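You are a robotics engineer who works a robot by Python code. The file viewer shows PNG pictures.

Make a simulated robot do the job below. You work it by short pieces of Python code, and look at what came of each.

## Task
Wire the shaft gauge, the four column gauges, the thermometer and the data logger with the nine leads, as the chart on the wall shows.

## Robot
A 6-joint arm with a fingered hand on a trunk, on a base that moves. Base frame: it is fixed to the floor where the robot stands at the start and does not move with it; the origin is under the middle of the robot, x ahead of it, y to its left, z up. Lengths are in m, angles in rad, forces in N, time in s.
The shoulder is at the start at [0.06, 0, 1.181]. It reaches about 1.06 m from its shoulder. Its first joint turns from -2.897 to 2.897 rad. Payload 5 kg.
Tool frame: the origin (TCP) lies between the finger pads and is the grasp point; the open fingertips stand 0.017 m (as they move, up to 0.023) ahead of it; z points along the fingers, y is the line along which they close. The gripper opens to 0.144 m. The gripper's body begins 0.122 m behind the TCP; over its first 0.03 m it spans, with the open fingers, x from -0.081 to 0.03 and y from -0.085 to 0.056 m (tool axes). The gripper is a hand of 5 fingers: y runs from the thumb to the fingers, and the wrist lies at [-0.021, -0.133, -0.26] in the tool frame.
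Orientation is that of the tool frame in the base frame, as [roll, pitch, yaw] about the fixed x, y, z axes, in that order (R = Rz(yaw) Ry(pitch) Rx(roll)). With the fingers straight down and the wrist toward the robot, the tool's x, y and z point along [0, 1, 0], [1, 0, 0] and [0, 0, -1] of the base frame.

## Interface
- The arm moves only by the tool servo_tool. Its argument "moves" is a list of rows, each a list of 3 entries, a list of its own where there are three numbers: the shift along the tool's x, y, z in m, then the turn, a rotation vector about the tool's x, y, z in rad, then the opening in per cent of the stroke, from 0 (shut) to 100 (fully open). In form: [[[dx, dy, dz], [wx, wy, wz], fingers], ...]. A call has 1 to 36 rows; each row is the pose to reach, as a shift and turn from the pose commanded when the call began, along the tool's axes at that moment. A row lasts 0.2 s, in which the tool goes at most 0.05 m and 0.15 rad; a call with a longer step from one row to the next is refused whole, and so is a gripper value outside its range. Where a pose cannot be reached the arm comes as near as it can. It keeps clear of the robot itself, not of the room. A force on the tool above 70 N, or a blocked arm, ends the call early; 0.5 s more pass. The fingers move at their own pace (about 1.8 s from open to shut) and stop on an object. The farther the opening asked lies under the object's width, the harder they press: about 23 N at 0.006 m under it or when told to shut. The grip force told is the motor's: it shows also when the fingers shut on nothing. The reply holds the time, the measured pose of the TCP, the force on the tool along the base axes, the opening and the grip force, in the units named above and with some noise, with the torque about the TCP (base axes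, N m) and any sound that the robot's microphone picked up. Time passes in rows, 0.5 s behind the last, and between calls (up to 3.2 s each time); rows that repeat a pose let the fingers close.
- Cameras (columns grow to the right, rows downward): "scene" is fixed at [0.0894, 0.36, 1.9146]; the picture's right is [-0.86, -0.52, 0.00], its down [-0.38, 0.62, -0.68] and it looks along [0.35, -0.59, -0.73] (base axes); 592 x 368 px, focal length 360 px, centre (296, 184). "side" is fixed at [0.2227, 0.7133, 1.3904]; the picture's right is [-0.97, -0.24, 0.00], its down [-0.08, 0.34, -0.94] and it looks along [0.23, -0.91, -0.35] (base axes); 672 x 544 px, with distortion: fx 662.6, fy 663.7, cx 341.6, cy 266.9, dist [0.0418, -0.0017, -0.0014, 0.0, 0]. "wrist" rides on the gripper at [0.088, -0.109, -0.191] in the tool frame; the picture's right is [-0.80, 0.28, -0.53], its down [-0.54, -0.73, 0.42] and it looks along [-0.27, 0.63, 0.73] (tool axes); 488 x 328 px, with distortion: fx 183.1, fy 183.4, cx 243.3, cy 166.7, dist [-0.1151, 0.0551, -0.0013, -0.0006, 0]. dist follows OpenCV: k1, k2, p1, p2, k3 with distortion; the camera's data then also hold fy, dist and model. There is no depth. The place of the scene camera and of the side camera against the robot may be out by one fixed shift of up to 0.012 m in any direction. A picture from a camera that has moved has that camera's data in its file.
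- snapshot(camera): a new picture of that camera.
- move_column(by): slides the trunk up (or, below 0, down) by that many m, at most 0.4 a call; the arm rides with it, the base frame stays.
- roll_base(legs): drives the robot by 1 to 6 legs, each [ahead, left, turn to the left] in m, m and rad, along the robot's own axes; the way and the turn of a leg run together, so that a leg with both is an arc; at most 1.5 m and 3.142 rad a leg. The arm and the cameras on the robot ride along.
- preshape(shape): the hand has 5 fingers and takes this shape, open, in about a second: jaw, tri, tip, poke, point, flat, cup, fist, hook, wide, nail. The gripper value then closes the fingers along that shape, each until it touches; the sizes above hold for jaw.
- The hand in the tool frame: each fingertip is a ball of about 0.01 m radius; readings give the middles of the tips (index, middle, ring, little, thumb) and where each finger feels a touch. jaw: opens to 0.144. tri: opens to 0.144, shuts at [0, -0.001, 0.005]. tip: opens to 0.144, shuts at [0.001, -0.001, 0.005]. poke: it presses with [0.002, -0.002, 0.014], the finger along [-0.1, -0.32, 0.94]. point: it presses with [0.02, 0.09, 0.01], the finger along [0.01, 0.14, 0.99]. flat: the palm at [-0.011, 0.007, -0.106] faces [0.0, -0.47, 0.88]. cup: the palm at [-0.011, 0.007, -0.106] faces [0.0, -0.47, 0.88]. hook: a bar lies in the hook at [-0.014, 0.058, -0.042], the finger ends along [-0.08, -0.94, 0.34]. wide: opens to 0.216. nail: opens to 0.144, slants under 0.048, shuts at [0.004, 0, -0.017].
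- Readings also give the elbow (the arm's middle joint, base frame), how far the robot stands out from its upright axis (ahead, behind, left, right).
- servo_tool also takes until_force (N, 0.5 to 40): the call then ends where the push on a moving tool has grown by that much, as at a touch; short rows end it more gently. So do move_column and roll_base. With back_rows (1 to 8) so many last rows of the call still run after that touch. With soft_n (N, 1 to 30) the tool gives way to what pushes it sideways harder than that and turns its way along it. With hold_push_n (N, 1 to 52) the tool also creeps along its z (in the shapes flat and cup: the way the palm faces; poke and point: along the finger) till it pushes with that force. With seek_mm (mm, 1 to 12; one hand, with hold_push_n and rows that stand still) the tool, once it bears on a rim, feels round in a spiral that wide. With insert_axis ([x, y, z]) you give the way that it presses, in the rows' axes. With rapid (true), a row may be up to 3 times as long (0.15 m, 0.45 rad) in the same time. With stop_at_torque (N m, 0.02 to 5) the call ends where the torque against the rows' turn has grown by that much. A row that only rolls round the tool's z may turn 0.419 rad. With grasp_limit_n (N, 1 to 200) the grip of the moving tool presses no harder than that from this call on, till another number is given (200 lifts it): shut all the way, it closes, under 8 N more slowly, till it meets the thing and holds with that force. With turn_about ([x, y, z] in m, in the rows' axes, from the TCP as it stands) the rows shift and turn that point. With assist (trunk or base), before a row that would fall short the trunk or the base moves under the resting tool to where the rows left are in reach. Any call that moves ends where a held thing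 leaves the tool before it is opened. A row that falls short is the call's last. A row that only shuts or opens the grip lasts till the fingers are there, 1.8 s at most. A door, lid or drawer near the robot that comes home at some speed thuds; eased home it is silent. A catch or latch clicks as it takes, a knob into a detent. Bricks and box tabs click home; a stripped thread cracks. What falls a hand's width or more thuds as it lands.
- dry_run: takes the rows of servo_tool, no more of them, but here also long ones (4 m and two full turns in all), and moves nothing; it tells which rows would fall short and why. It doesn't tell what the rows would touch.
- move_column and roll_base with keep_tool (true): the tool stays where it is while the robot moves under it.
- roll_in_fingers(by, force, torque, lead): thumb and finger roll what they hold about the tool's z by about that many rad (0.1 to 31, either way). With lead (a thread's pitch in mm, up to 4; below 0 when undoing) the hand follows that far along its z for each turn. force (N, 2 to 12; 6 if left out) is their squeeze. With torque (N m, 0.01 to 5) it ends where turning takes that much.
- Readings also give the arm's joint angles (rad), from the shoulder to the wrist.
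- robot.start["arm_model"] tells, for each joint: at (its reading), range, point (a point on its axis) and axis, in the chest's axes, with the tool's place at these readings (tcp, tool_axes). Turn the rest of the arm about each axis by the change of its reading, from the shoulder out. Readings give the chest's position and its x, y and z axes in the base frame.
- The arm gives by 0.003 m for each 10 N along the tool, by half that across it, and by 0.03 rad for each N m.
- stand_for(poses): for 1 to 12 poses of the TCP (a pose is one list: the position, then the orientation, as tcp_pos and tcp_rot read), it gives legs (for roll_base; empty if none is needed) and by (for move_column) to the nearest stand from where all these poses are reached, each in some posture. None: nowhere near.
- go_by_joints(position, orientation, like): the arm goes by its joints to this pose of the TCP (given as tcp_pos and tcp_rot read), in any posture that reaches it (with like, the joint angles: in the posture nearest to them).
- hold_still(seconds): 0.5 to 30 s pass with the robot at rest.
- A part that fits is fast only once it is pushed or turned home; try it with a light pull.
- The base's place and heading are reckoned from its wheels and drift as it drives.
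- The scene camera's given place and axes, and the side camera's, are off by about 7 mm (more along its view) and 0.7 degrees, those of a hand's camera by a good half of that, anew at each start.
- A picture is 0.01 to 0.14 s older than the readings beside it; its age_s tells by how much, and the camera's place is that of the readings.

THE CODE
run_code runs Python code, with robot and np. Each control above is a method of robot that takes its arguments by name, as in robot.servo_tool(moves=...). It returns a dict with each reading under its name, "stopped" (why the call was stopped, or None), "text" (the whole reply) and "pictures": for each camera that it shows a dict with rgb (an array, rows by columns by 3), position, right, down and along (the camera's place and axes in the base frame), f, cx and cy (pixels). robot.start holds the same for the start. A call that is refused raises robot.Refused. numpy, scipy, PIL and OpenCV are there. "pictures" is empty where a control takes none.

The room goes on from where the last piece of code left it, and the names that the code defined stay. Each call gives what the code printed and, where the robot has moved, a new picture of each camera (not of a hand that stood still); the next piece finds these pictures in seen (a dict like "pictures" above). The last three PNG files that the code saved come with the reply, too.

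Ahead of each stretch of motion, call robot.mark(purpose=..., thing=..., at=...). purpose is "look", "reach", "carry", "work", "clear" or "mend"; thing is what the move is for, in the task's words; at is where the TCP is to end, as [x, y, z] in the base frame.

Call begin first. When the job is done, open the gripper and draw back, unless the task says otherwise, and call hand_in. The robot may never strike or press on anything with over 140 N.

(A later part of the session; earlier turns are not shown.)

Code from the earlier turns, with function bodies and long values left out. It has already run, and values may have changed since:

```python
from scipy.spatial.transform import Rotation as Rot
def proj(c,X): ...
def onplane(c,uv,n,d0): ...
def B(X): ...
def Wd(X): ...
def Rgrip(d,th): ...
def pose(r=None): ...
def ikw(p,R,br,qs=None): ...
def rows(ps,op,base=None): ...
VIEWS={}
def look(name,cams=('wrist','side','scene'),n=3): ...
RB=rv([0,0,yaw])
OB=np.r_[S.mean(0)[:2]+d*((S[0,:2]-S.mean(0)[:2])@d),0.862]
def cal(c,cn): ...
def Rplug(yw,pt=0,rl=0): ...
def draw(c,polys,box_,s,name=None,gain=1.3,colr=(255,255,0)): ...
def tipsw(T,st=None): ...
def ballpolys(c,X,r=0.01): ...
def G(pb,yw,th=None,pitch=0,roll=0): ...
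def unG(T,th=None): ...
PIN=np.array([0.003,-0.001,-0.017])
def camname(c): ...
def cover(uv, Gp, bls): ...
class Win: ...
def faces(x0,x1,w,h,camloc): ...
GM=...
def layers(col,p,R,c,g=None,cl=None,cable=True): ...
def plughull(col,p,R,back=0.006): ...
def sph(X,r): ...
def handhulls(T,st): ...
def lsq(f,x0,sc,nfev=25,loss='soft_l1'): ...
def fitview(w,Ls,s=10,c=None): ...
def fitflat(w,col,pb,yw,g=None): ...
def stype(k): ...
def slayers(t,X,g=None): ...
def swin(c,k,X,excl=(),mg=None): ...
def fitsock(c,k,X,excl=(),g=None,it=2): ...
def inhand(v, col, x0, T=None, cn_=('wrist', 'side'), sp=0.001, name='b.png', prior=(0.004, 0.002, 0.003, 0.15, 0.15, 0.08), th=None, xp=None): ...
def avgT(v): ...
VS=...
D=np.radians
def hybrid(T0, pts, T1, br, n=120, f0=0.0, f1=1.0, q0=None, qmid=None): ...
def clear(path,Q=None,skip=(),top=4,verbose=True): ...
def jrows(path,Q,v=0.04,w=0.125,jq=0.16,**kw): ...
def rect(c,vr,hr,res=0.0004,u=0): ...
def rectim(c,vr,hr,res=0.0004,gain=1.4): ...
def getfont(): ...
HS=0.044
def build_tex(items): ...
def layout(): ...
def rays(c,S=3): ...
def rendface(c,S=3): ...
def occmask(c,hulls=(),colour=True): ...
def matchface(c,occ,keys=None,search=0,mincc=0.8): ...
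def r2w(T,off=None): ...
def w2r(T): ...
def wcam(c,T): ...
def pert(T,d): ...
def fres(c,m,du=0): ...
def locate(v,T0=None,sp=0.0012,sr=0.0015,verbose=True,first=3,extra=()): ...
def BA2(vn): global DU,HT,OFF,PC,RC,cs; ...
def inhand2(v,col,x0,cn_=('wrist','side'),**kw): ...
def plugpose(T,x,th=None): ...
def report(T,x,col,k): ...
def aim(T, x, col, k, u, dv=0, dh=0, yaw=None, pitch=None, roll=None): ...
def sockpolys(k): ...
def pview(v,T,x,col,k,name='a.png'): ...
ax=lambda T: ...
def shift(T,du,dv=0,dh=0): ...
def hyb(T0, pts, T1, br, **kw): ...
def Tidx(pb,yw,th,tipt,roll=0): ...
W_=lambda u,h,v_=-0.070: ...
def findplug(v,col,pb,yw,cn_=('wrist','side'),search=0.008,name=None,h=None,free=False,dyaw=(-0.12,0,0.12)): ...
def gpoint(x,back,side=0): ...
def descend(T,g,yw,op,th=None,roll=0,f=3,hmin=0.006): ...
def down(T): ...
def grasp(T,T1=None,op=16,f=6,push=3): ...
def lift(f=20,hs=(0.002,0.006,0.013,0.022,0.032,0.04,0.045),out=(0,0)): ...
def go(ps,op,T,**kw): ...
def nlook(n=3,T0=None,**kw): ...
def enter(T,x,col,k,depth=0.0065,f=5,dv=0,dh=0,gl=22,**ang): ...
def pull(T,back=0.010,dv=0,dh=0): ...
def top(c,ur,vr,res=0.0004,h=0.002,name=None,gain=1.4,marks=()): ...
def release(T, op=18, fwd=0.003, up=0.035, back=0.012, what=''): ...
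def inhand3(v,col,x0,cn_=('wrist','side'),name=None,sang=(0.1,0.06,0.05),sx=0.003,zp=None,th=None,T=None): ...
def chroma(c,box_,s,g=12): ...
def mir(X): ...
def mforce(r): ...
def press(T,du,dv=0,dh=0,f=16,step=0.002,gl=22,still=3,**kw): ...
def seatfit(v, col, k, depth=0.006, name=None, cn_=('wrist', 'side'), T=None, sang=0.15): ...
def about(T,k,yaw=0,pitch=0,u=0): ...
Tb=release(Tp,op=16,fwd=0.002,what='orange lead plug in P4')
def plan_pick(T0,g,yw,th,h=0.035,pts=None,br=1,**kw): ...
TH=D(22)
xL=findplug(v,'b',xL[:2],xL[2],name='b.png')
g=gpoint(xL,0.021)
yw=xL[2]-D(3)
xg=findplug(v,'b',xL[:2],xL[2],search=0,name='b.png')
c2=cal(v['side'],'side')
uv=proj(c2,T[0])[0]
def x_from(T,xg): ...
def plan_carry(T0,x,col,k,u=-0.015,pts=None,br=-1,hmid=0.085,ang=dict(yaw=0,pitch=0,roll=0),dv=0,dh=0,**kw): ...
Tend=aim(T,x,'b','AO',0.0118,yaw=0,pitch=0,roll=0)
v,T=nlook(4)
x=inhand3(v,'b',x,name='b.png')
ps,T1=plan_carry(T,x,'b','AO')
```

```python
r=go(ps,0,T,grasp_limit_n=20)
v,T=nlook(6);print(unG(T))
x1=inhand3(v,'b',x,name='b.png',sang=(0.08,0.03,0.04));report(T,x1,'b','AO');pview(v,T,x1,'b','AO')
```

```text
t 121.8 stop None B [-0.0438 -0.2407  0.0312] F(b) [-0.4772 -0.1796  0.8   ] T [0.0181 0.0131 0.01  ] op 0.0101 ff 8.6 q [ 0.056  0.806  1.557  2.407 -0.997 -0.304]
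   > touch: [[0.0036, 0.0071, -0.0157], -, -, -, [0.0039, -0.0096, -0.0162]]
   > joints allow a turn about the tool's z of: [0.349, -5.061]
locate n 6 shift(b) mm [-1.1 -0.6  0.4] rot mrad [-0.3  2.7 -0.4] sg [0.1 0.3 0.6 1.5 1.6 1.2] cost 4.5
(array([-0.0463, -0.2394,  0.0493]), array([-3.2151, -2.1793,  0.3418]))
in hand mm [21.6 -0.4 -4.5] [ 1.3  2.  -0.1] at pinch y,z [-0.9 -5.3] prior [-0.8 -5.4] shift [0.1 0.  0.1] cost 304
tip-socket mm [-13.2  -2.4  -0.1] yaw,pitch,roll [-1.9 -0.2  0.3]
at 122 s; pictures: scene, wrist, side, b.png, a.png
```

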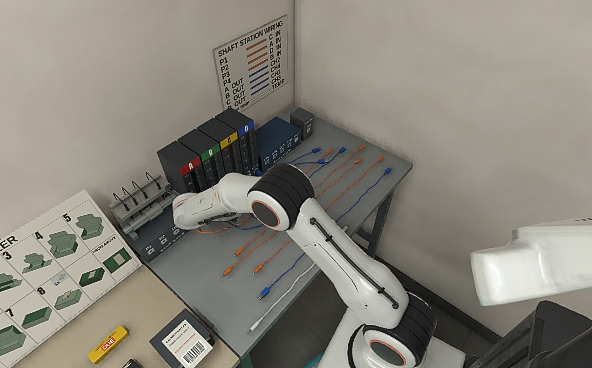

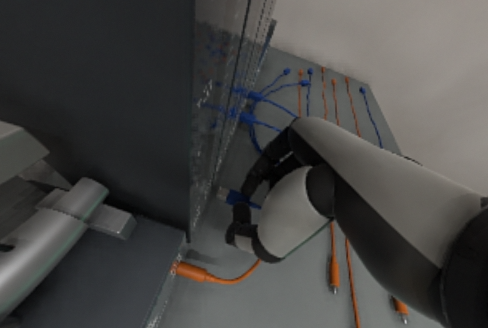

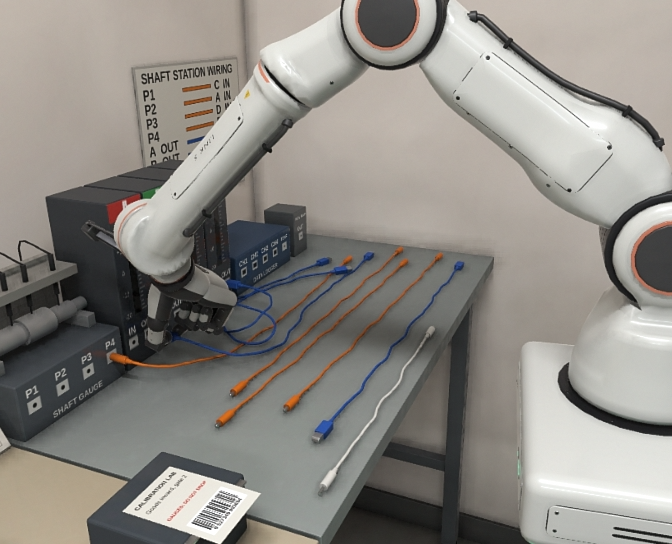

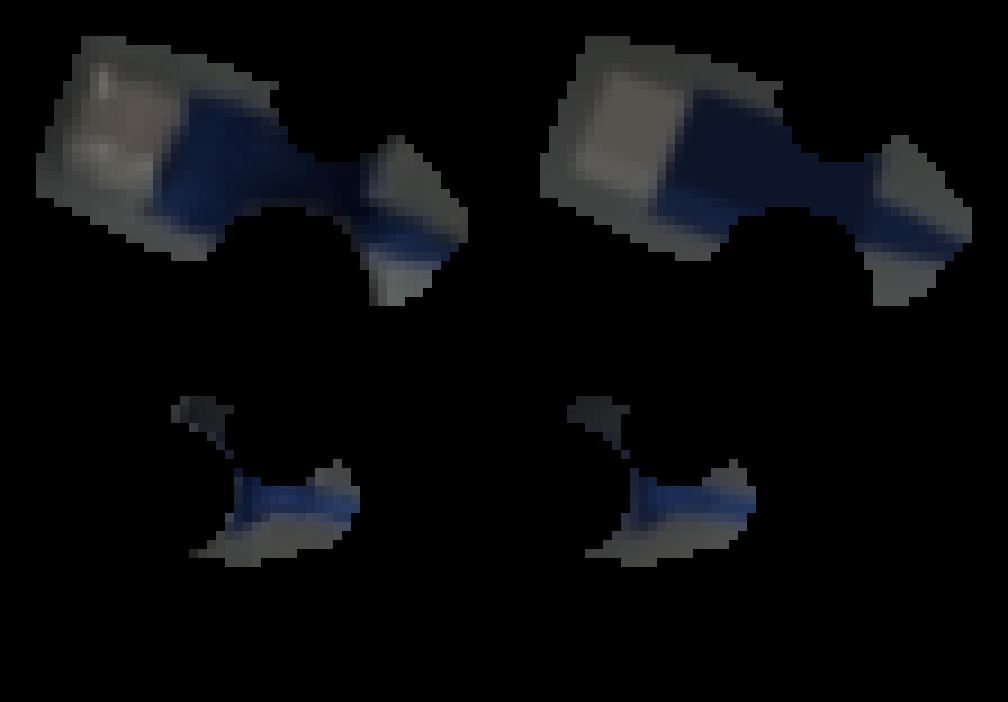

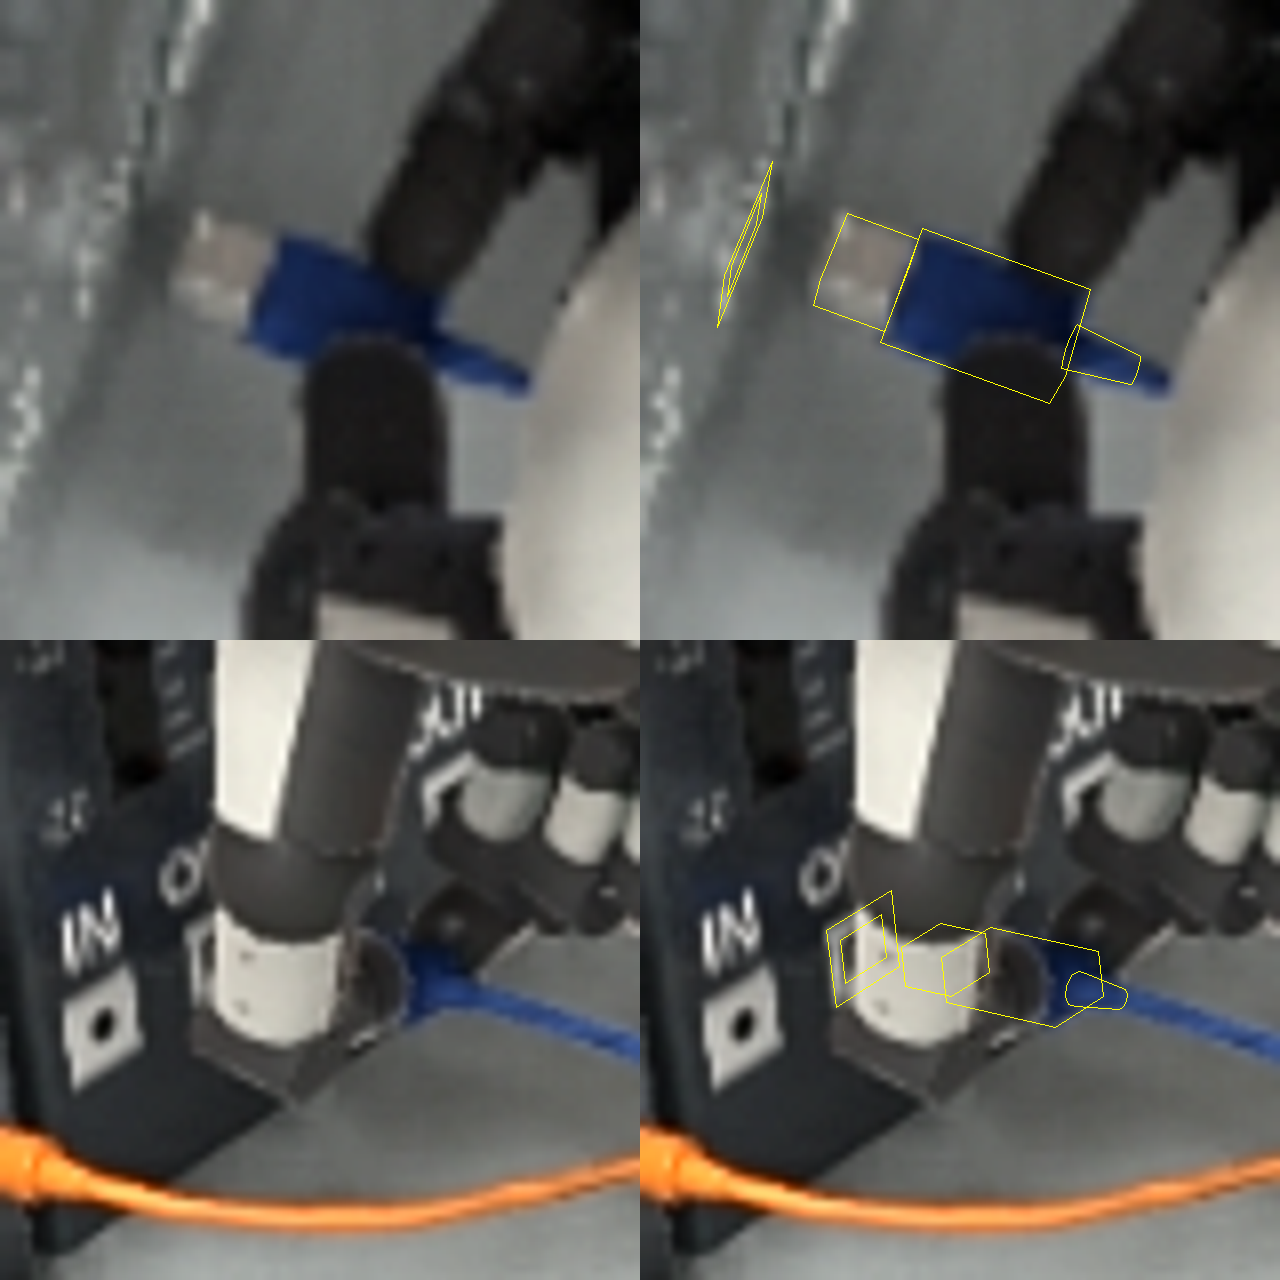

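```python
print(v['st']['fingertips'][0],v['st']['fingertips'][4])
for pt in (0,4,8):
    x0=x1.copy();x0[4]=D(pt);x0[3]+=0.52*(D(pt)-x1[4]);x0[2]=-0.0053+x0[0]*x0[4];x0[1]=-0.0009+x0[0]*x0[3]
    xx=inhand3(v,'b',x0,sang=(0.15,0.1,0.04));report(T,xx,'b','AO')
```

```text
[0.0042, 0.0152, -0.0153] [0.004, -0.0172, -0.0178]
in hand mm [21.5 -0.5 -4.6] [0.9 1.6 0.1] at pinch y,z [-0.9 -5.2] prior [-0.8 -5.3] shift [0.1 0.  0. ] cost 299
tip-socket mm [-13.2  -2.6  -0.3] yaw,pitch,roll [-2.3 -0.6  0.5]
in hand mm [21.7 -0.2 -4.1] [1.7 2.8 0. ] at pinch y,z [-0.8 -5.2] prior [-0.8 -5.3] shift [0.1 0.  0.1] cost 300
tip-socket mm [-13.   -2.2   0.5] yaw,pitch,roll [-1.5  0.6  0.4]
in hand mm [21.8 -0.2 -4. ] [1.7 3.1 0.1] at pinch y,z [-0.9 -5.2] prior [-0.8 -5.3] shift [ 0.1 -0.   0.1] cost 307
tip-socket mm [-12.9  -2.2   0.7] yaw,pitch,roll [-1.5  0.9  0.5]
at 122 s; pictures: none, as the robot has not moved
```

```python
x=np.array([0.0217,-0.0002,-0.0042,D(1.6),D(2.6),0])
r,Tc=enter(T,x,'b','AO',depth=0.0085,f=6,dv=0.0005,gl=20,yaw=0,pitch=0,roll=0)
v=look('aoc',n=6);T=locate(v,first=1);print(unG(T));report(T,x,'b','AO');print(r['fingertips'][0],r['fingertips'][4])
seatfit(v,'b','AO',0.005,name='b.png');pview(v,T,x,'b','AO')
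```

```text
tip-socket mm [-13.   -2.2   0.4] yaw,pitch,roll [-1.6  0.4  0.4]
t 124.0 stop stopped in row 7: the force on the tool changed by as much as was asked; the commanded pose now lies on the row's line, as far along as the tool got B [-0.0263 -0.2404  0.0313] F(b) [-1.9605 -1.639   0.6   ] T [-0.0133 -0.0427 -0.02  ] op 0.0101 ff 19.9 q [ 0.058  0.845  1.484  2.426 -1.007 -0.358]
   > touch: [[0.0036, 0.0083, -0.0136], -, -, -, [0.0036, -0.0074, -0.015]]
   > joints allow a turn about the tool's z of: [0.349, -5.061]
   > stopped in row 7: the force on the tool changed by as much as was asked; the commanded pose now lies on the row's line, as far along as the tool got
locate n 0 shift(b) mm [0. 0. 0.] rot mrad [0. 0. 0.] sg [1.2 1.2 1.2 1.5 1.5 1.5] cost 0.0
(array([-0.0267, -0.238 ,  0.049 ]), array([-1.7864, -2.4356,  0.0536]))
tip-socket mm [ 6.6  0.1 -0.1] yaw,pitch,roll [-0.2  0.2  0.1]
[0.0051, 0.0146, -0.0159] [0.004, -0.0172, -0.0178]
seat depth mm 6.5 of 11.8 yaw,pitch [ 0.6 -0.2] shifts [-0.   0.1 -0.   0.   0.  -0.1] cost 403
at 124 s; pictures: scene, wrist, side, b.png, a.png
```

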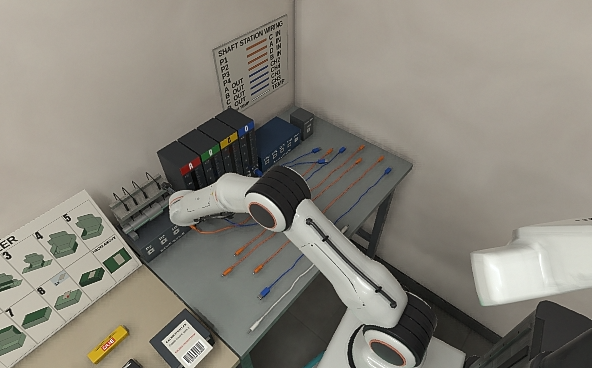

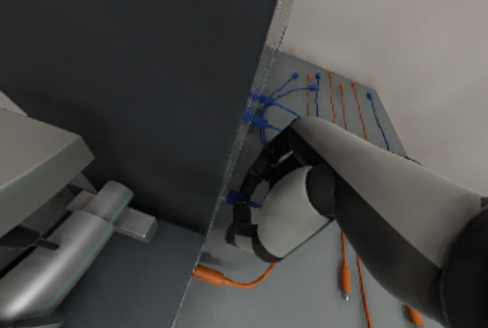

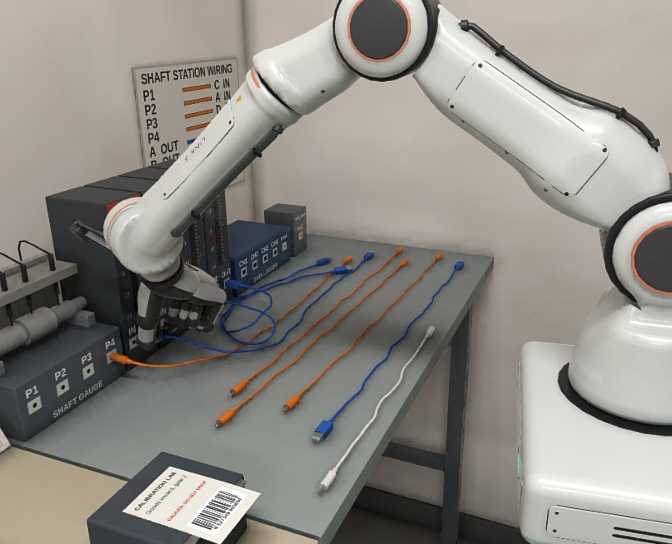

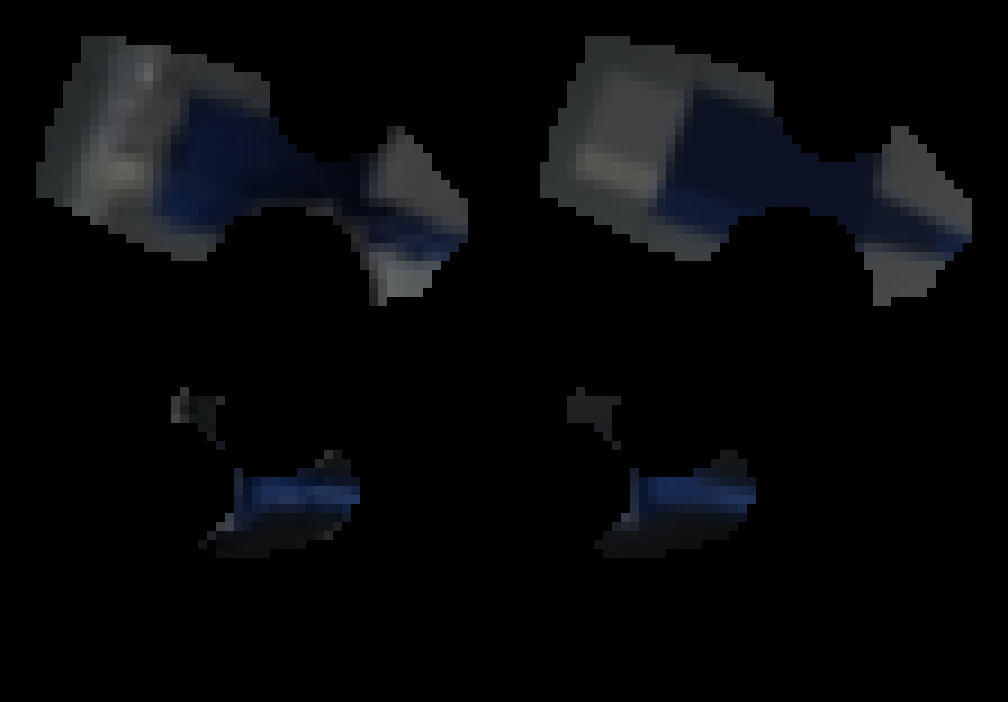

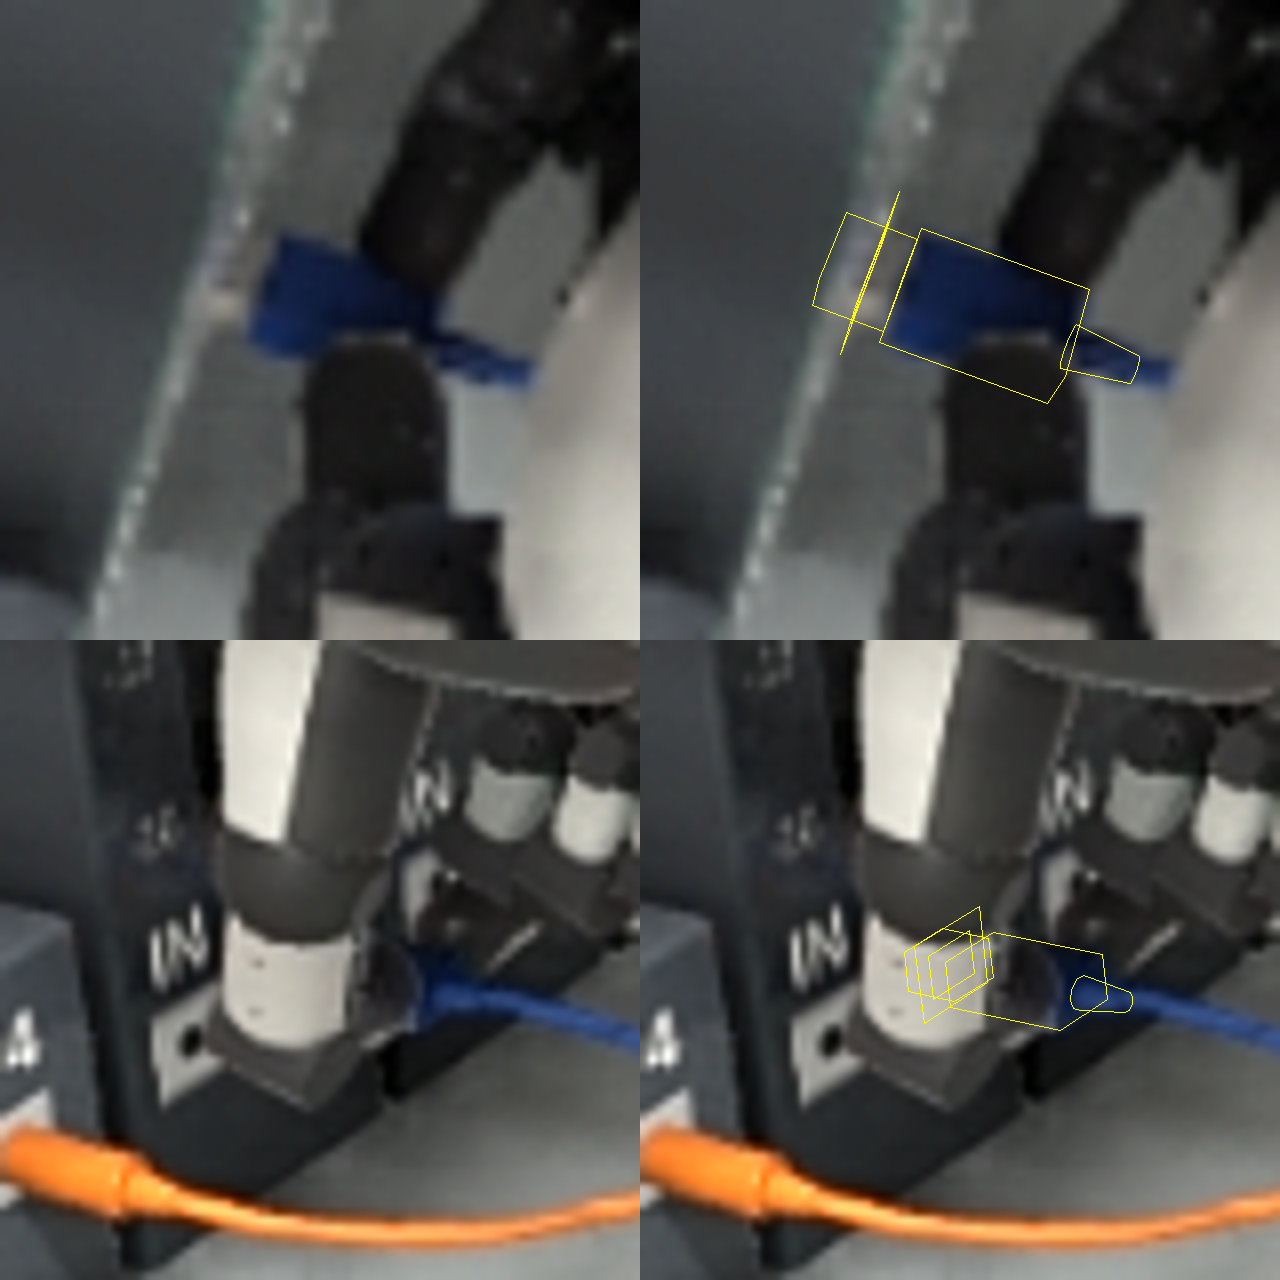

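```python
robot.mark(purpose='work',thing='blue lead plug in A OUT',at=[float(a) for a in shift(T,0.007)[0]])
r=press(T,0.0125,-0.0001,0.0002,f=18,step=0.0025,gl=20)
Tc=shift(T,0.0125,-0.0001,0.0002)
v=look('aod',n=4);T=locate(v,first=1);print(unG(T));seatfit(v,'b','AO',0.011)
```

```text
t 125.8 stop None B [-0.0187 -0.2398  0.03  ] F(b) [-14.0759  -1.2961   1.7   ] T [-0.0071 -0.2038 -0.08  ] op 0.0104 ff 19.9 q [ 0.059  0.869  1.442  2.443 -1.021 -0.372]
   > mean force: [-13.8, 0.83, 1.7]
   > touch: [[0.0029, 0.0078, -0.0132], -, -, -, [0.0011, -0.0076, -0.0152]]
   > joints allow a turn about the tool's z of: [0.349, -4.189]
   > heard: snap
F mean(b) [-13.8  -1.4   1.7] [0.0051, 0.0146, -0.0159] [0.0026, -0.0169, -0.018]
locate n 0 shift(b) mm [0. 0. 0.] rot mrad [0. 0. 0.] sg [1.2 1.2 1.2 1.5 1.5 1.5] cost 0.0
(array([-0.0185, -0.2374,  0.0484]), array([-1.9315, -2.3405,  0.0284]))
seat depth mm 9.5 of 11.8 yaw,pitch [0.2 1. ] shifts [-0.1  0.2 -0.2  0.1 -0.   0.1] cost 365
at 126 s; pictures: scene, wrist, side
```

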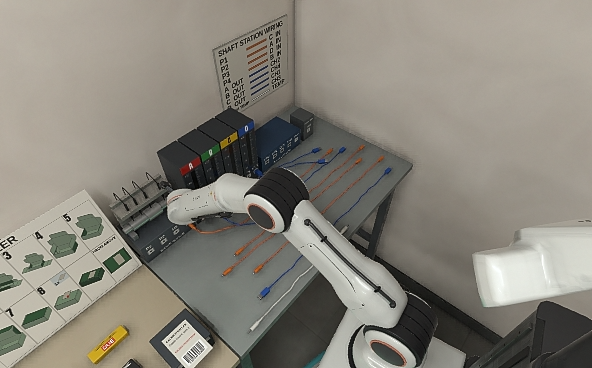

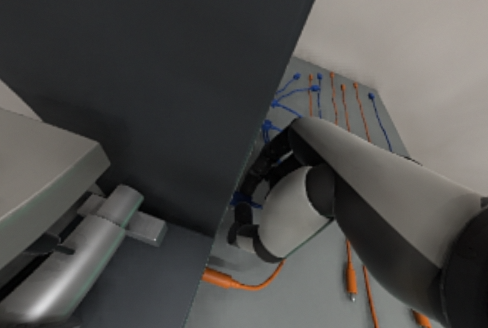

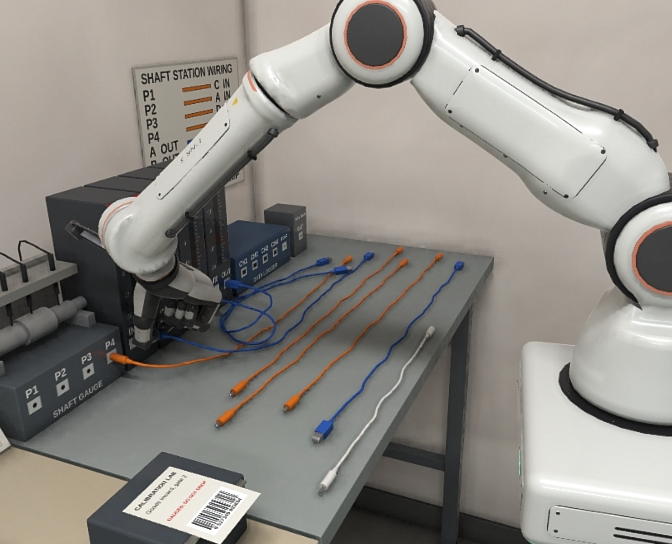

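```python
f=pull(Tc,0.0105,-0.0003);print('pull',f)
assert f>2.5
Tp=r2w(pose());Tb=release(Tp,op=17,fwd=0.002,what='blue lead plug in A OUT')
vv=VIEWS['L4g'];Tv=vv['T'];c2=cal(vv['side'],'side');uv=proj(c2,Tv[0])[0];o=np.array([int(uv[0]-60),int(uv[1]-80)])
def toolpt(px,xo):
    p=onplane(c2,np.array(px)/9+o-0.5,Tv[1][:,0],Tv[1][:,0]@Tv[0]+xo);return (Tv[1].T@(p-Tv[0])*1000).round(1)
print('scale mm/px',np.linalg.norm(Tv[0]-c2['position'])/662/9*1000)
print('idx tip',toolpt((475,598),0.0042),'dip',toolpt((338,555),0.014),'pip',toolpt((255,350),0.017),'th tip',toolpt((640,645),0.003),'ip',toolpt((780,655),0.014),'mid pip',toolpt((440,415),-0.005),'mid dip',toolpt((635,390),-0.004),'tmcp',toolpt((955,365),0.003))
print(vv['st']['fingertips'])
```

```text
t 126.8 stop None B [-0.0205 -0.2369  0.0323] F(b) [ 7.317   0.4911 -1.6   ] T [-0.0458  0.0938  0.06  ] op 0.0091 ff 19.9 q [ 0.058  0.852  1.47   2.433 -1.009 -0.367]
   > mean force: [6.41, -1.73, -1.56]
   > touch: [[0.0042, 0.0067, -0.0145], -, -, -, [0.0044, -0.0091, -0.0153]]
   > joints allow a turn about the tool's z of: [0.349, -5.061]
pull 7.317019855305367
t 128.6 stop None B [-0.0343 -0.2391  0.0653] F(b) [-0.081   0.4934  0.3   ] T [ 0.0246 -0.0264  0.    ] op 0.0254 ff 0.0 q [ 0.056  0.761  1.531  2.459 -1.033 -0.389]
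   > joints allow a turn about the tool's z of: [0.349, -5.061]
scale mm/px 0.17279480129273428
idx tip [  4.2  15.4 -19. ] dip [ 14.   36.5 -22.2] pip [ 17.   57.9 -51.7] th tip [  3.  -17.7 -19.2] ip [ 14.  -52.5 -27.8] mid pip [ -5.   35.9 -43.8] mid dip [ -4.   -3.1 -57.1] tmcp [  3.  -68.5 -76.8]
[[0.0042, 0.0152, -0.0153], [-0.0124, -0.0051, -0.0811], [-0.0355, -0.0094, -0.0896], [-0.052, -0.0091, -0.0976], [0.003, -0.018, -0.0181]]
at 129 s; pictures: scene, wrist, side
```

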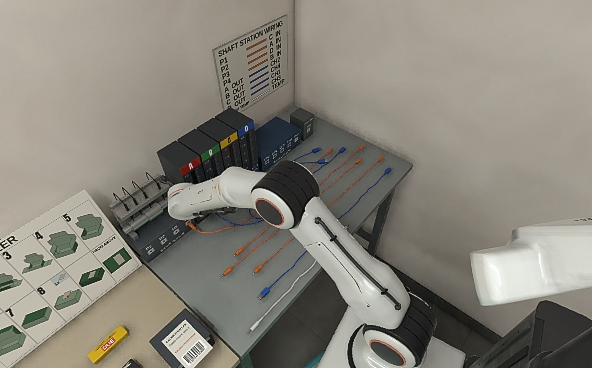

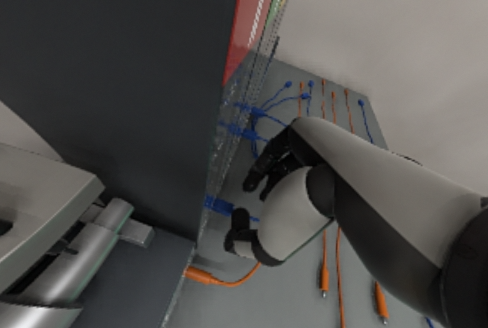

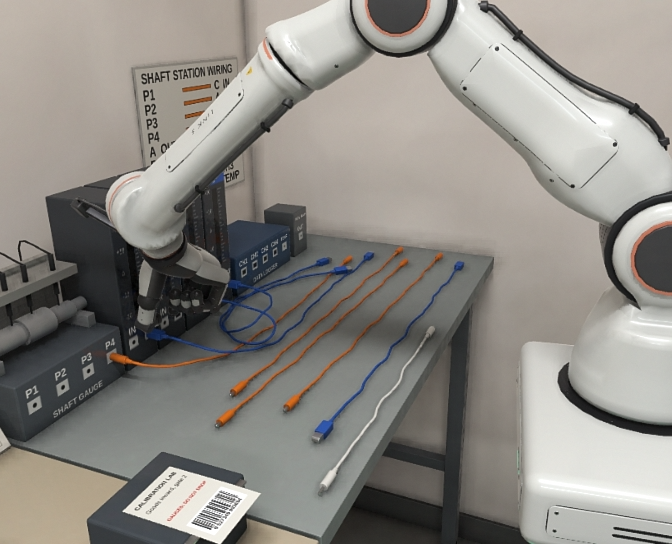

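```python
TH=D(20)
xL=np.array([-0.196,-0.183,D(88)]);g=gpoint(xL,0.022)
ps,T1=plan_pick(Tb,g,xL[2]-D(4),TH,pts=[[-0.12,-0.22,0.095],[-0.182,-0.207,0.066]])
robot.mark(purpose='reach',thing='orange lead, plug for P3',at=[float(a) for a in G([*g,0.010],xL[2]-D(4))[0]])
r=go(ps,14,Tb)
v,T=nlook(4);print(unG(T))
xL=findplug(v,'o',xL[:2],xL[2],name='b.png')
top(wcam(v['wrist'],T),(-0.32,-0.04),(-0.08,-0.36),0.0004,h=0.003,name='a.png')
```

```text
clear [(('ip', 'cols'), 0.025, 0), (('thumb', 'cols'), 0.025, 0), (('idx', 'cols'), 0.027, 0), (('dip', 'cols'), 0.027, 0)]
q end [ 0.48  0.51  0.    2.18  1.82  0.51 -2.08] qmin [ 0.06  0.39  0.    1.53  1.82 -1.03 -2.08] qmax [ 0.48  0.76  0.    2.19  2.46  0.51 -0.39]
15 rows every row is in reach
fingertips at the last pose, as now bent (base frame): [[0.615, -0.132, 0.896], [0.579, -0.155, 0.94], [0.568, -0.179, 0.942], [0.562, -0.197, 0.947], [0.57, -0.12, 0.898]]
t 132.1 stop None B [-0.196  -0.2036  0.0171] F(b) [ 1.3815  0.2267 -0.1   ] T [ 0.0163 -0.0379 -0.03  ] op 0.0192 ff 0.0 q [ 0.478  0.511  2.178  1.82   0.503 -2.077]
   > joints allow a turn about the tool's z of: [0.349, -1.571]
locate n 26 shift(b) mm [-0.2 -0.3  0.9] rot mrad [-0.3 -0.5  0.5] sg [0.2 0.2 0.3 0.5 1.4 0.7] cost 6.9
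(array([-0.1969, -0.2065,  0.0362]), array([84.2662, -0.1802, -0.2138]))
plug front [-0.1961 -0.183   0.005 ] yaw,pitch,roll [88.1  0.   0. ] cost 670 n [371, 397]
at 132 s; pictures: scene, wrist, side, b.png, a.png
```

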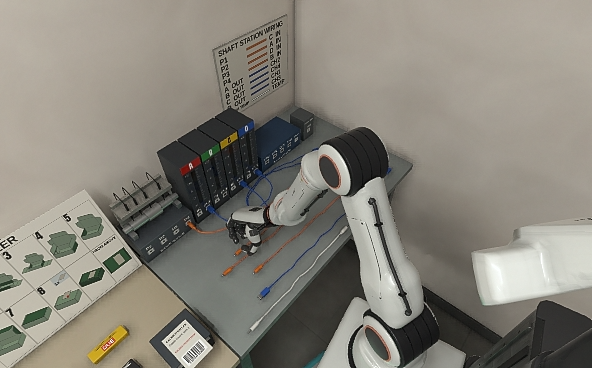

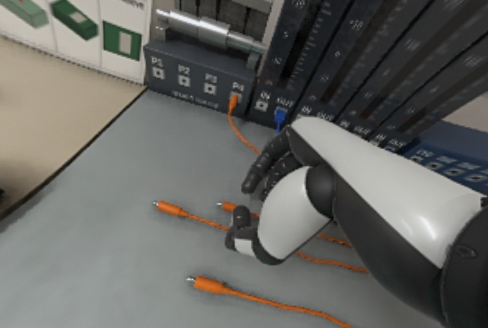

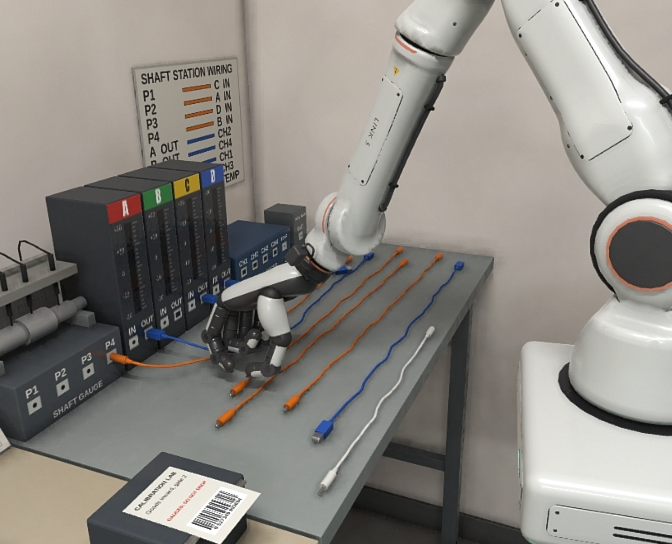

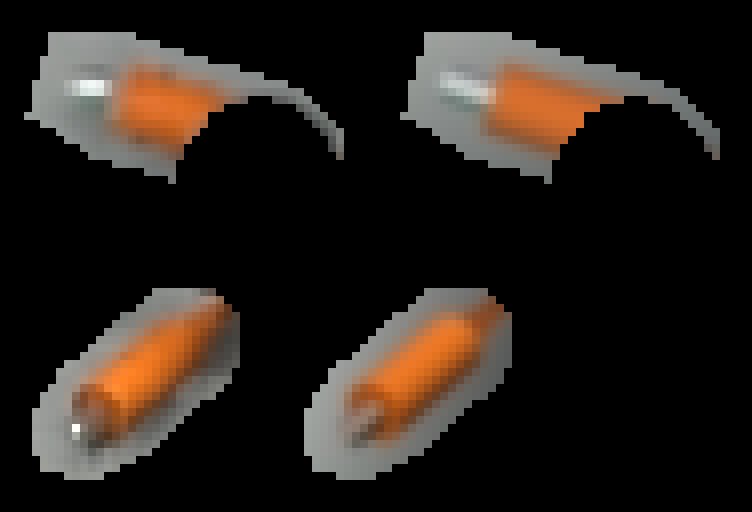

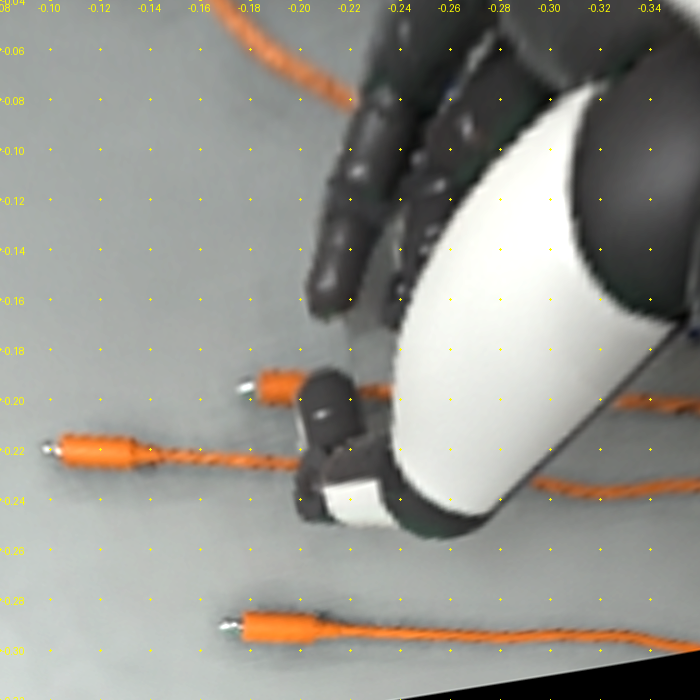

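```python
g=gpoint(xL,0.022,0.0005);yw=xL[2]-D(4)
r=descend(T,g,yw,14,roll=D(1.5));T=r2w(pose());print(unG(T))
r=grasp(T,f=4)
v=look('L5g',n=6);T=locate(v);print(unG(T))
xg=findplug(v,'o',xL[:2],xL[2],search=0,name='b.png');x=x_from(T,xg);x[5]=0;print(x)
c2=cal(v['side'],'side');uv=proj(c2,T[0])[0];draw(c2,[],(uv[0]-60,uv[1]-60,uv[0]+60,uv[1]+30),9,gain=1.7,name='a.png')
```

```text
t 134.6 stop stopped in row 10: the force on the tool changed by as much as was asked; the commanded pose now lies on the row's line, as far along as the tool got B [-0.195  -0.2024 -0.0083] F(b) [ 0.542  -0.2151  0.3   ] T [ 0.0214 -0.0066  0.01  ] op 0.0208 ff 0.0 q [ 0.471  0.579  2.149  1.852  0.497 -2.093]
   > joints allow a turn about the tool's z of: [0.349, -1.571]
   > stopped in row 10: the force on the tool changed by as much as was asked; the commanded pose now lies on the row's line, as far along as the tool got
(array([-0.1953, -0.2046,  0.0095]), array([83.7026,  0.149 ,  1.616 ]))
t 136.7 stop None B [-0.1954 -0.2023 -0.0086] F(b) [ 1.3476 -0.1842  2.1   ] T [ 0.0165  0.023  -0.01  ] op 0.0051 ff 4.0 q [ 0.471  0.579  2.149  1.857  0.497 -2.098]
   > mean force: [0.12, 0.32, 3.44]
   > touch: [[0.0031, 0.0049, -0.0127], -, -, -, [0.0025, -0.0072, -0.0139]]
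   > joints allow a turn about the tool's z of: [0.349, -1.571]
[0.0046, 0.0106, -0.016] [0.003, -0.0152, -0.0176]
locate n 29 shift(b) mm [-0.3 -0.2  1.2] rot mrad [ 0.  -0.9 -0.7] sg [0.2 0.2 0.3 0.5 1.6 0.7] cost 8.3
(array([-0.1969, -0.2045,  0.0104]), array([83.7355,  0.1295,  1.5683]))
plug front [-0.1969 -0.1828  0.005 ] yaw,pitch,roll [89.3  0.   0. ] cost 695 n [435, 216]
[ 0.0216  0.0023 -0.0054  0.0967 -0.0049  0.    ]
at 137 s; pictures: scene, wrist, side, b.png, a.png
```

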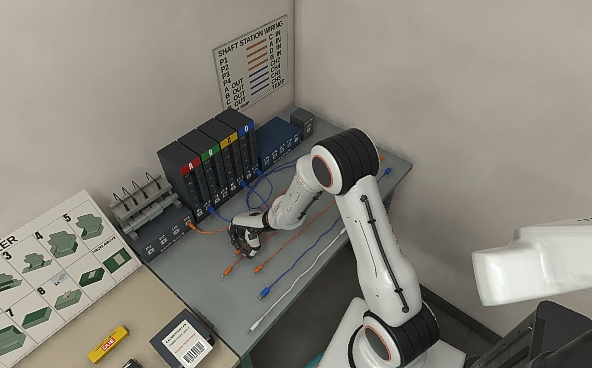

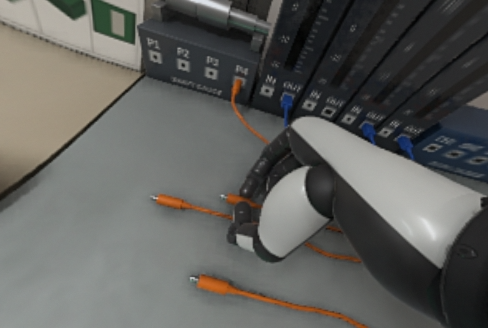

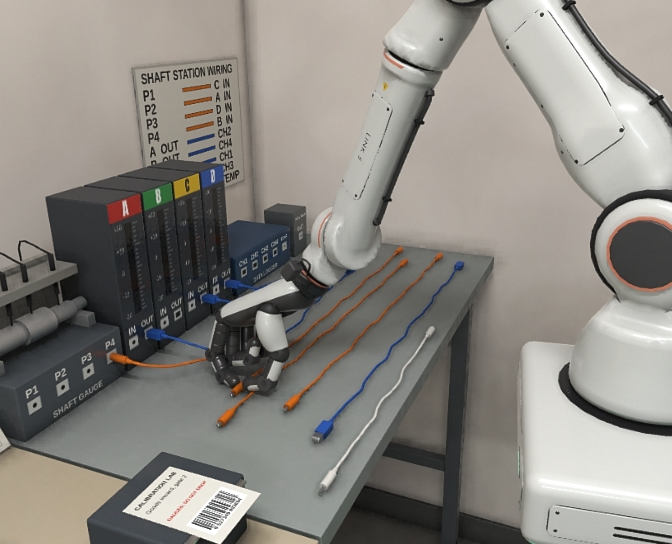

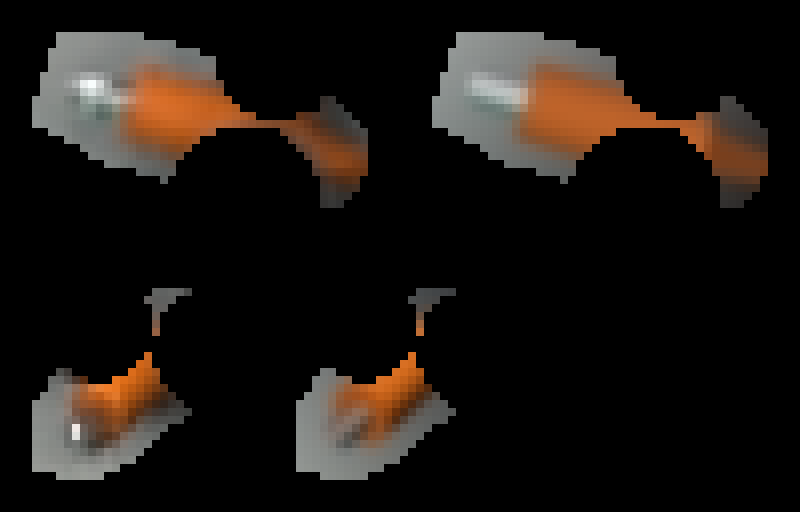

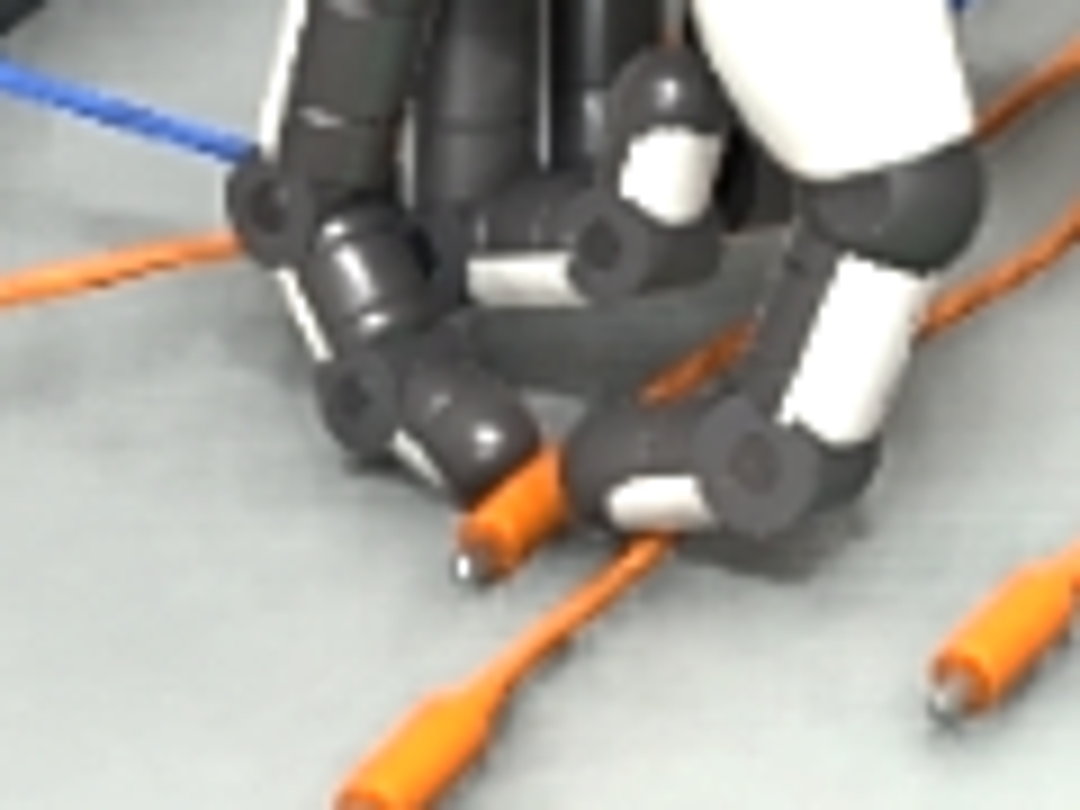

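```python
SEAT={'CO':'b','DO':'b','P4':'o','AO':'b'}
def caps(wide=0.0):
    w=wide
    return {'idx':([0.0045,0.011+w,-0.0158],[0.005,0.034+w,-0.0225],0.0088),'idx2':([0.005,0.034+w,-0.0225],[0.008,0.057+w*0.6,-0.051],0.009),'thumb':([0.003,-0.015-w,-0.018],[0.003,-0.050-w,-0.026],0.0108),
     'mid':([-0.014,0.036,-0.042],[-0.013,-0.003,-0.055],0.009),'ring':([-0.038,0.033,-0.049],[-0.036,-0.006,-0.063],0.009),'lit':([-0.061,0.022,-0.057],[-0.055,-0.004,-0.07],0.009)}
def nclear(path,wide=0.0,skip=(),verbose=True,top=4):
    best={};a=np.linspace(0,1,14)[:,None]
    for i,(p,R) in enumerate(path):
        for k,(c0,c1,r) in caps(wide).items():
            X=(p+(np.array(c0)+a*(np.array(c1)-c0))@R.T-OB)@RB
            for s,col in SEAT.items():
                if s in skip or abs(X[0,1]-VS[s])>0.12: continue
                Y=X-[0,VS[s],HS];g=GM[col];du=np.maximum(-g[0]-Y[:,0],0);rad=np.hypot(Y[:,1],Y[:,2])
                d=np.sqrt(du**2+(np.maximum(np.abs(Y[:,1])-g[1]/2,0)**2+np.maximum(np.abs(Y[:,2])-g[2]/2,0)**2 if col=='b' else np.maximum(rad-g[1]/2,0)**2))
                d2=np.sqrt(np.maximum(-g[0]-0.02-Y[:,0],0)**2+rad**2)-np.interp(Y[:,0],[-g[0]-0.011,-g[0]],[0.0022,0.0037])
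                dd=min(d.min(),d2.min())-r
                if dd<best.get((k,s),(9,0))[0]: best[(k,s)]=(dd,i)
    o=sorted(best.items(),key=lambda a:a[1][0])[:top]
    if verbose: print('plug clear mm',[(k,round(d*1000,1),i) for k,(d,i) in o])
    return o
for rl in (0,-5,-10):
    Tend=aim(T,x,'o','P3',0.0115,yaw=0,pitch=0,roll=rl);nclear([Tend]);clear([Tend]);print(ikw(*w2r(Tend),-1))
T0=shift(T,0,0,0.022)
T1=aim(T,x,'o','P3',-0.013,yaw=0,pitch=0,roll=-6)
path,Q=hyb(T0,[[-0.175,-0.185,0.068],[-0.115,-0.13,0.085],[-0.066,-0.103,0.064]],T1,-1);clear(path,Q);nclear(path)
for i in range(0,120,10): print(i,*unG(path[i]),Q[i].round(2))
```

```text
plug clear mm [(('idx2', 'P4'), 3.6, 0), (('idx', 'P4'), 3.8, 0), (('mid', 'P4'), 16.3, 0), (('ring', 'P4'), 26.8, 0)]
clear [(('ip', 'gauge'), 0.004, 0), (('thumb', 'gauge'), 0.007, 0), (('idx', 'gauge'), 0.011, 0), (('dip', 'gauge'), 0.013, 0)]
[-0.1539  0.9571  0.      1.274   2.6483 -1.2738 -0.1978]
plug clear mm [(('idx2', 'P4'), 6.4, 0), (('idx', 'P4'), 6.6, 0), (('mid', 'P4'), 20.0, 0), (('ring', 'P4'), 29.3, 0)]
clear [(('ip', 'gauge'), 0.004, 0), (('thumb', 'gauge'), 0.007, 0), (('idx', 'gauge'), 0.011, 0), (('dip', 'gauge'), 0.013, 0)]
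[-0.1811  0.9971  0.      1.2356  2.619  -1.3639 -0.138 ]
plug clear mm [(('idx2', 'P4'), 9.4, 0), (('idx', 'P4'), 9.6, 0), (('mid', 'P4'), 23.6, 0), (('ring', 'P4'), 31.9, 0)]
clear [(('ip', 'gauge'), 0.004, 0), (('thumb', 'gauge'), 0.007, 0), (('idx', 'gauge'), 0.011, 0), (('dip', 'gauge'), 0.013, 0)]
[-0.2061  1.0412  0.      1.1933  2.5964 -1.4562 -0.0846]
clear [(('ip', 'gauge'), 0.029, 119), (('thumb', 'gauge'), 0.032, 119), (('idx', 'gauge'), 0.035, 119), (('dip', 'gauge'), 0.038, 119)]
plug clear mm [(('idx2', 'P4'), 10.8, 119), (('idx', 'P4'), 11.0, 119), (('mid', 'P4'), 28.6, 119), (('ring', 'P4'), 47.6, 119)]
0 [-0.1969 -0.2045  0.0324] [83.7343  0.1279  1.5602] [ 0.48  0.52  0.    2.16  1.75  0.49 -1.99]
10 [-0.1892 -0.1976  0.0497] [79.6057 -1.1193  2.4412] [ 0.43  0.46  0.    2.17  1.8   0.38 -1.88]
20 [-0.1804 -0.1896  0.0636] [74.0748 -2.3751  3.6124] [ 0.36  0.42  0.    2.17  1.86  0.25 -1.74]
30 [-0.1702 -0.1802  0.0713] [67.3254 -3.6885  4.9841] [ 0.29  0.4   0.    2.15  1.93  0.09 -1.58]
40 [-0.1583 -0.1684  0.0769] [59.659  -5.018   5.8898] [ 0.21  0.4   0.    2.12  2.01 -0.08 -1.4 ]
50 [-0.145  -0.1552  0.0814] [51.2034 -6.1834  6.0322] [ 0.13  0.42  0.    2.07  2.09 -0.26 -1.22]
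60 [-0.131  -0.1421  0.0845] [42.122  -6.9867  5.3438] [ 0.05  0.45  0.    2.    2.18 -0.44 -1.03]
70 [-0.1168 -0.1306  0.0858] [32.6627 -7.2348  3.8852] [-0.02  0.5   0.    1.92  2.26 -0.63 -0.83]
80 [-0.1024 -0.1204  0.0837] [23.2864 -6.8495  1.8547] [-0.08  0.57  0.    1.82  2.34 -0.8  -0.65]
90 [-0.0873 -0.1106  0.0771] [14.5047 -5.762  -0.4998] [-0.13  0.66  0.    1.71  2.42 -0.97 -0.47]
100 [-0.0721 -0.1035  0.0685] [ 6.5257 -3.8881 -2.8254] [-0.17  0.76  0.    1.58  2.49 -1.12 -0.32]
110 [-0.0572 -0.1007  0.0595] [-0.4319 -1.439  -4.7406] [-0.19  0.86  0.    1.46  2.55 -1.26 -0.18]
at 137 s; pictures: none, as the robot has not moved
```

```python
Tend=aim(T,x,'o','P3',0.009,yaw=0,pitch=0,roll=-4)
robot.mark(purpose='carry',thing='orange lead, plug to P3',at=[float(a) for a in Tend[0]])
def liftpath(T,T0,path,Q,n=12):
    L=[shift(T,0,0,(T0[0][2]-T[0][2])*i/n) for i in range(n)];return L+path,np.r_[np.repeat(Q[:1],n,0),Q]
def rows_lift(T,T0,path,Q,**kw):
    h=T0[0][2]-T[0][2]
    return [shift(T,0,0,h*a) for a in (0.12,0.45,1.0)]+jrows(path,Q,r0=1,**kw)
ps=rows_lift(T,T0,path[:79],Q[:79]);print(len(ps))
r=go(ps,0,T,grasp_limit_n=4);print(r['fingertips'][0],r['fingertips'][4])
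v,T=nlook(8);print(unG(T))
x1=inhand3(v,'o',x,name='b.png',sang=(0.1,0.15,0.04));pview(v,T,x1,'o','P3')
```

```text
14
t 139.9 stop None B [-0.1041 -0.1224  0.0642] F(b) [-0.7894 -0.1295 -0.2   ] T [-0.0443  0.0231 -0.02  ] op 0.0045 ff 3.0 q [-0.072  0.565  1.836  2.337 -0.771 -0.698]
   > touch: [[0.001, 0.0042, -0.0108], -, -, -, [0.0023, -0.0073, -0.0098]]
   > joints allow a turn about the tool's z of: [0.524, -0.524]
[0.0046, 0.0106, -0.016] [0.003, -0.0152, -0.0176]
locate n 24 shift(b) mm [-0.5  0.1  0.6] rot mrad [-2.3  0.6 -2.5] sg [0.2 0.2 0.4 1.9 1.3 0.9] cost 23.7
(array([-0.1043, -0.1209,  0.0829]), array([25.3032, -7.3021,  2.4472]))
in hand mm [21.2  1.3 -7.8] [ 2.  -0.8  0. ] at pinch y,z [ 0.6 -7.5] prior [ 0.6 -7. ] shift [-0.1 -0.  -0.1] cost 966
at 140 s; pictures: scene, wrist, side, b.png, a.png
```

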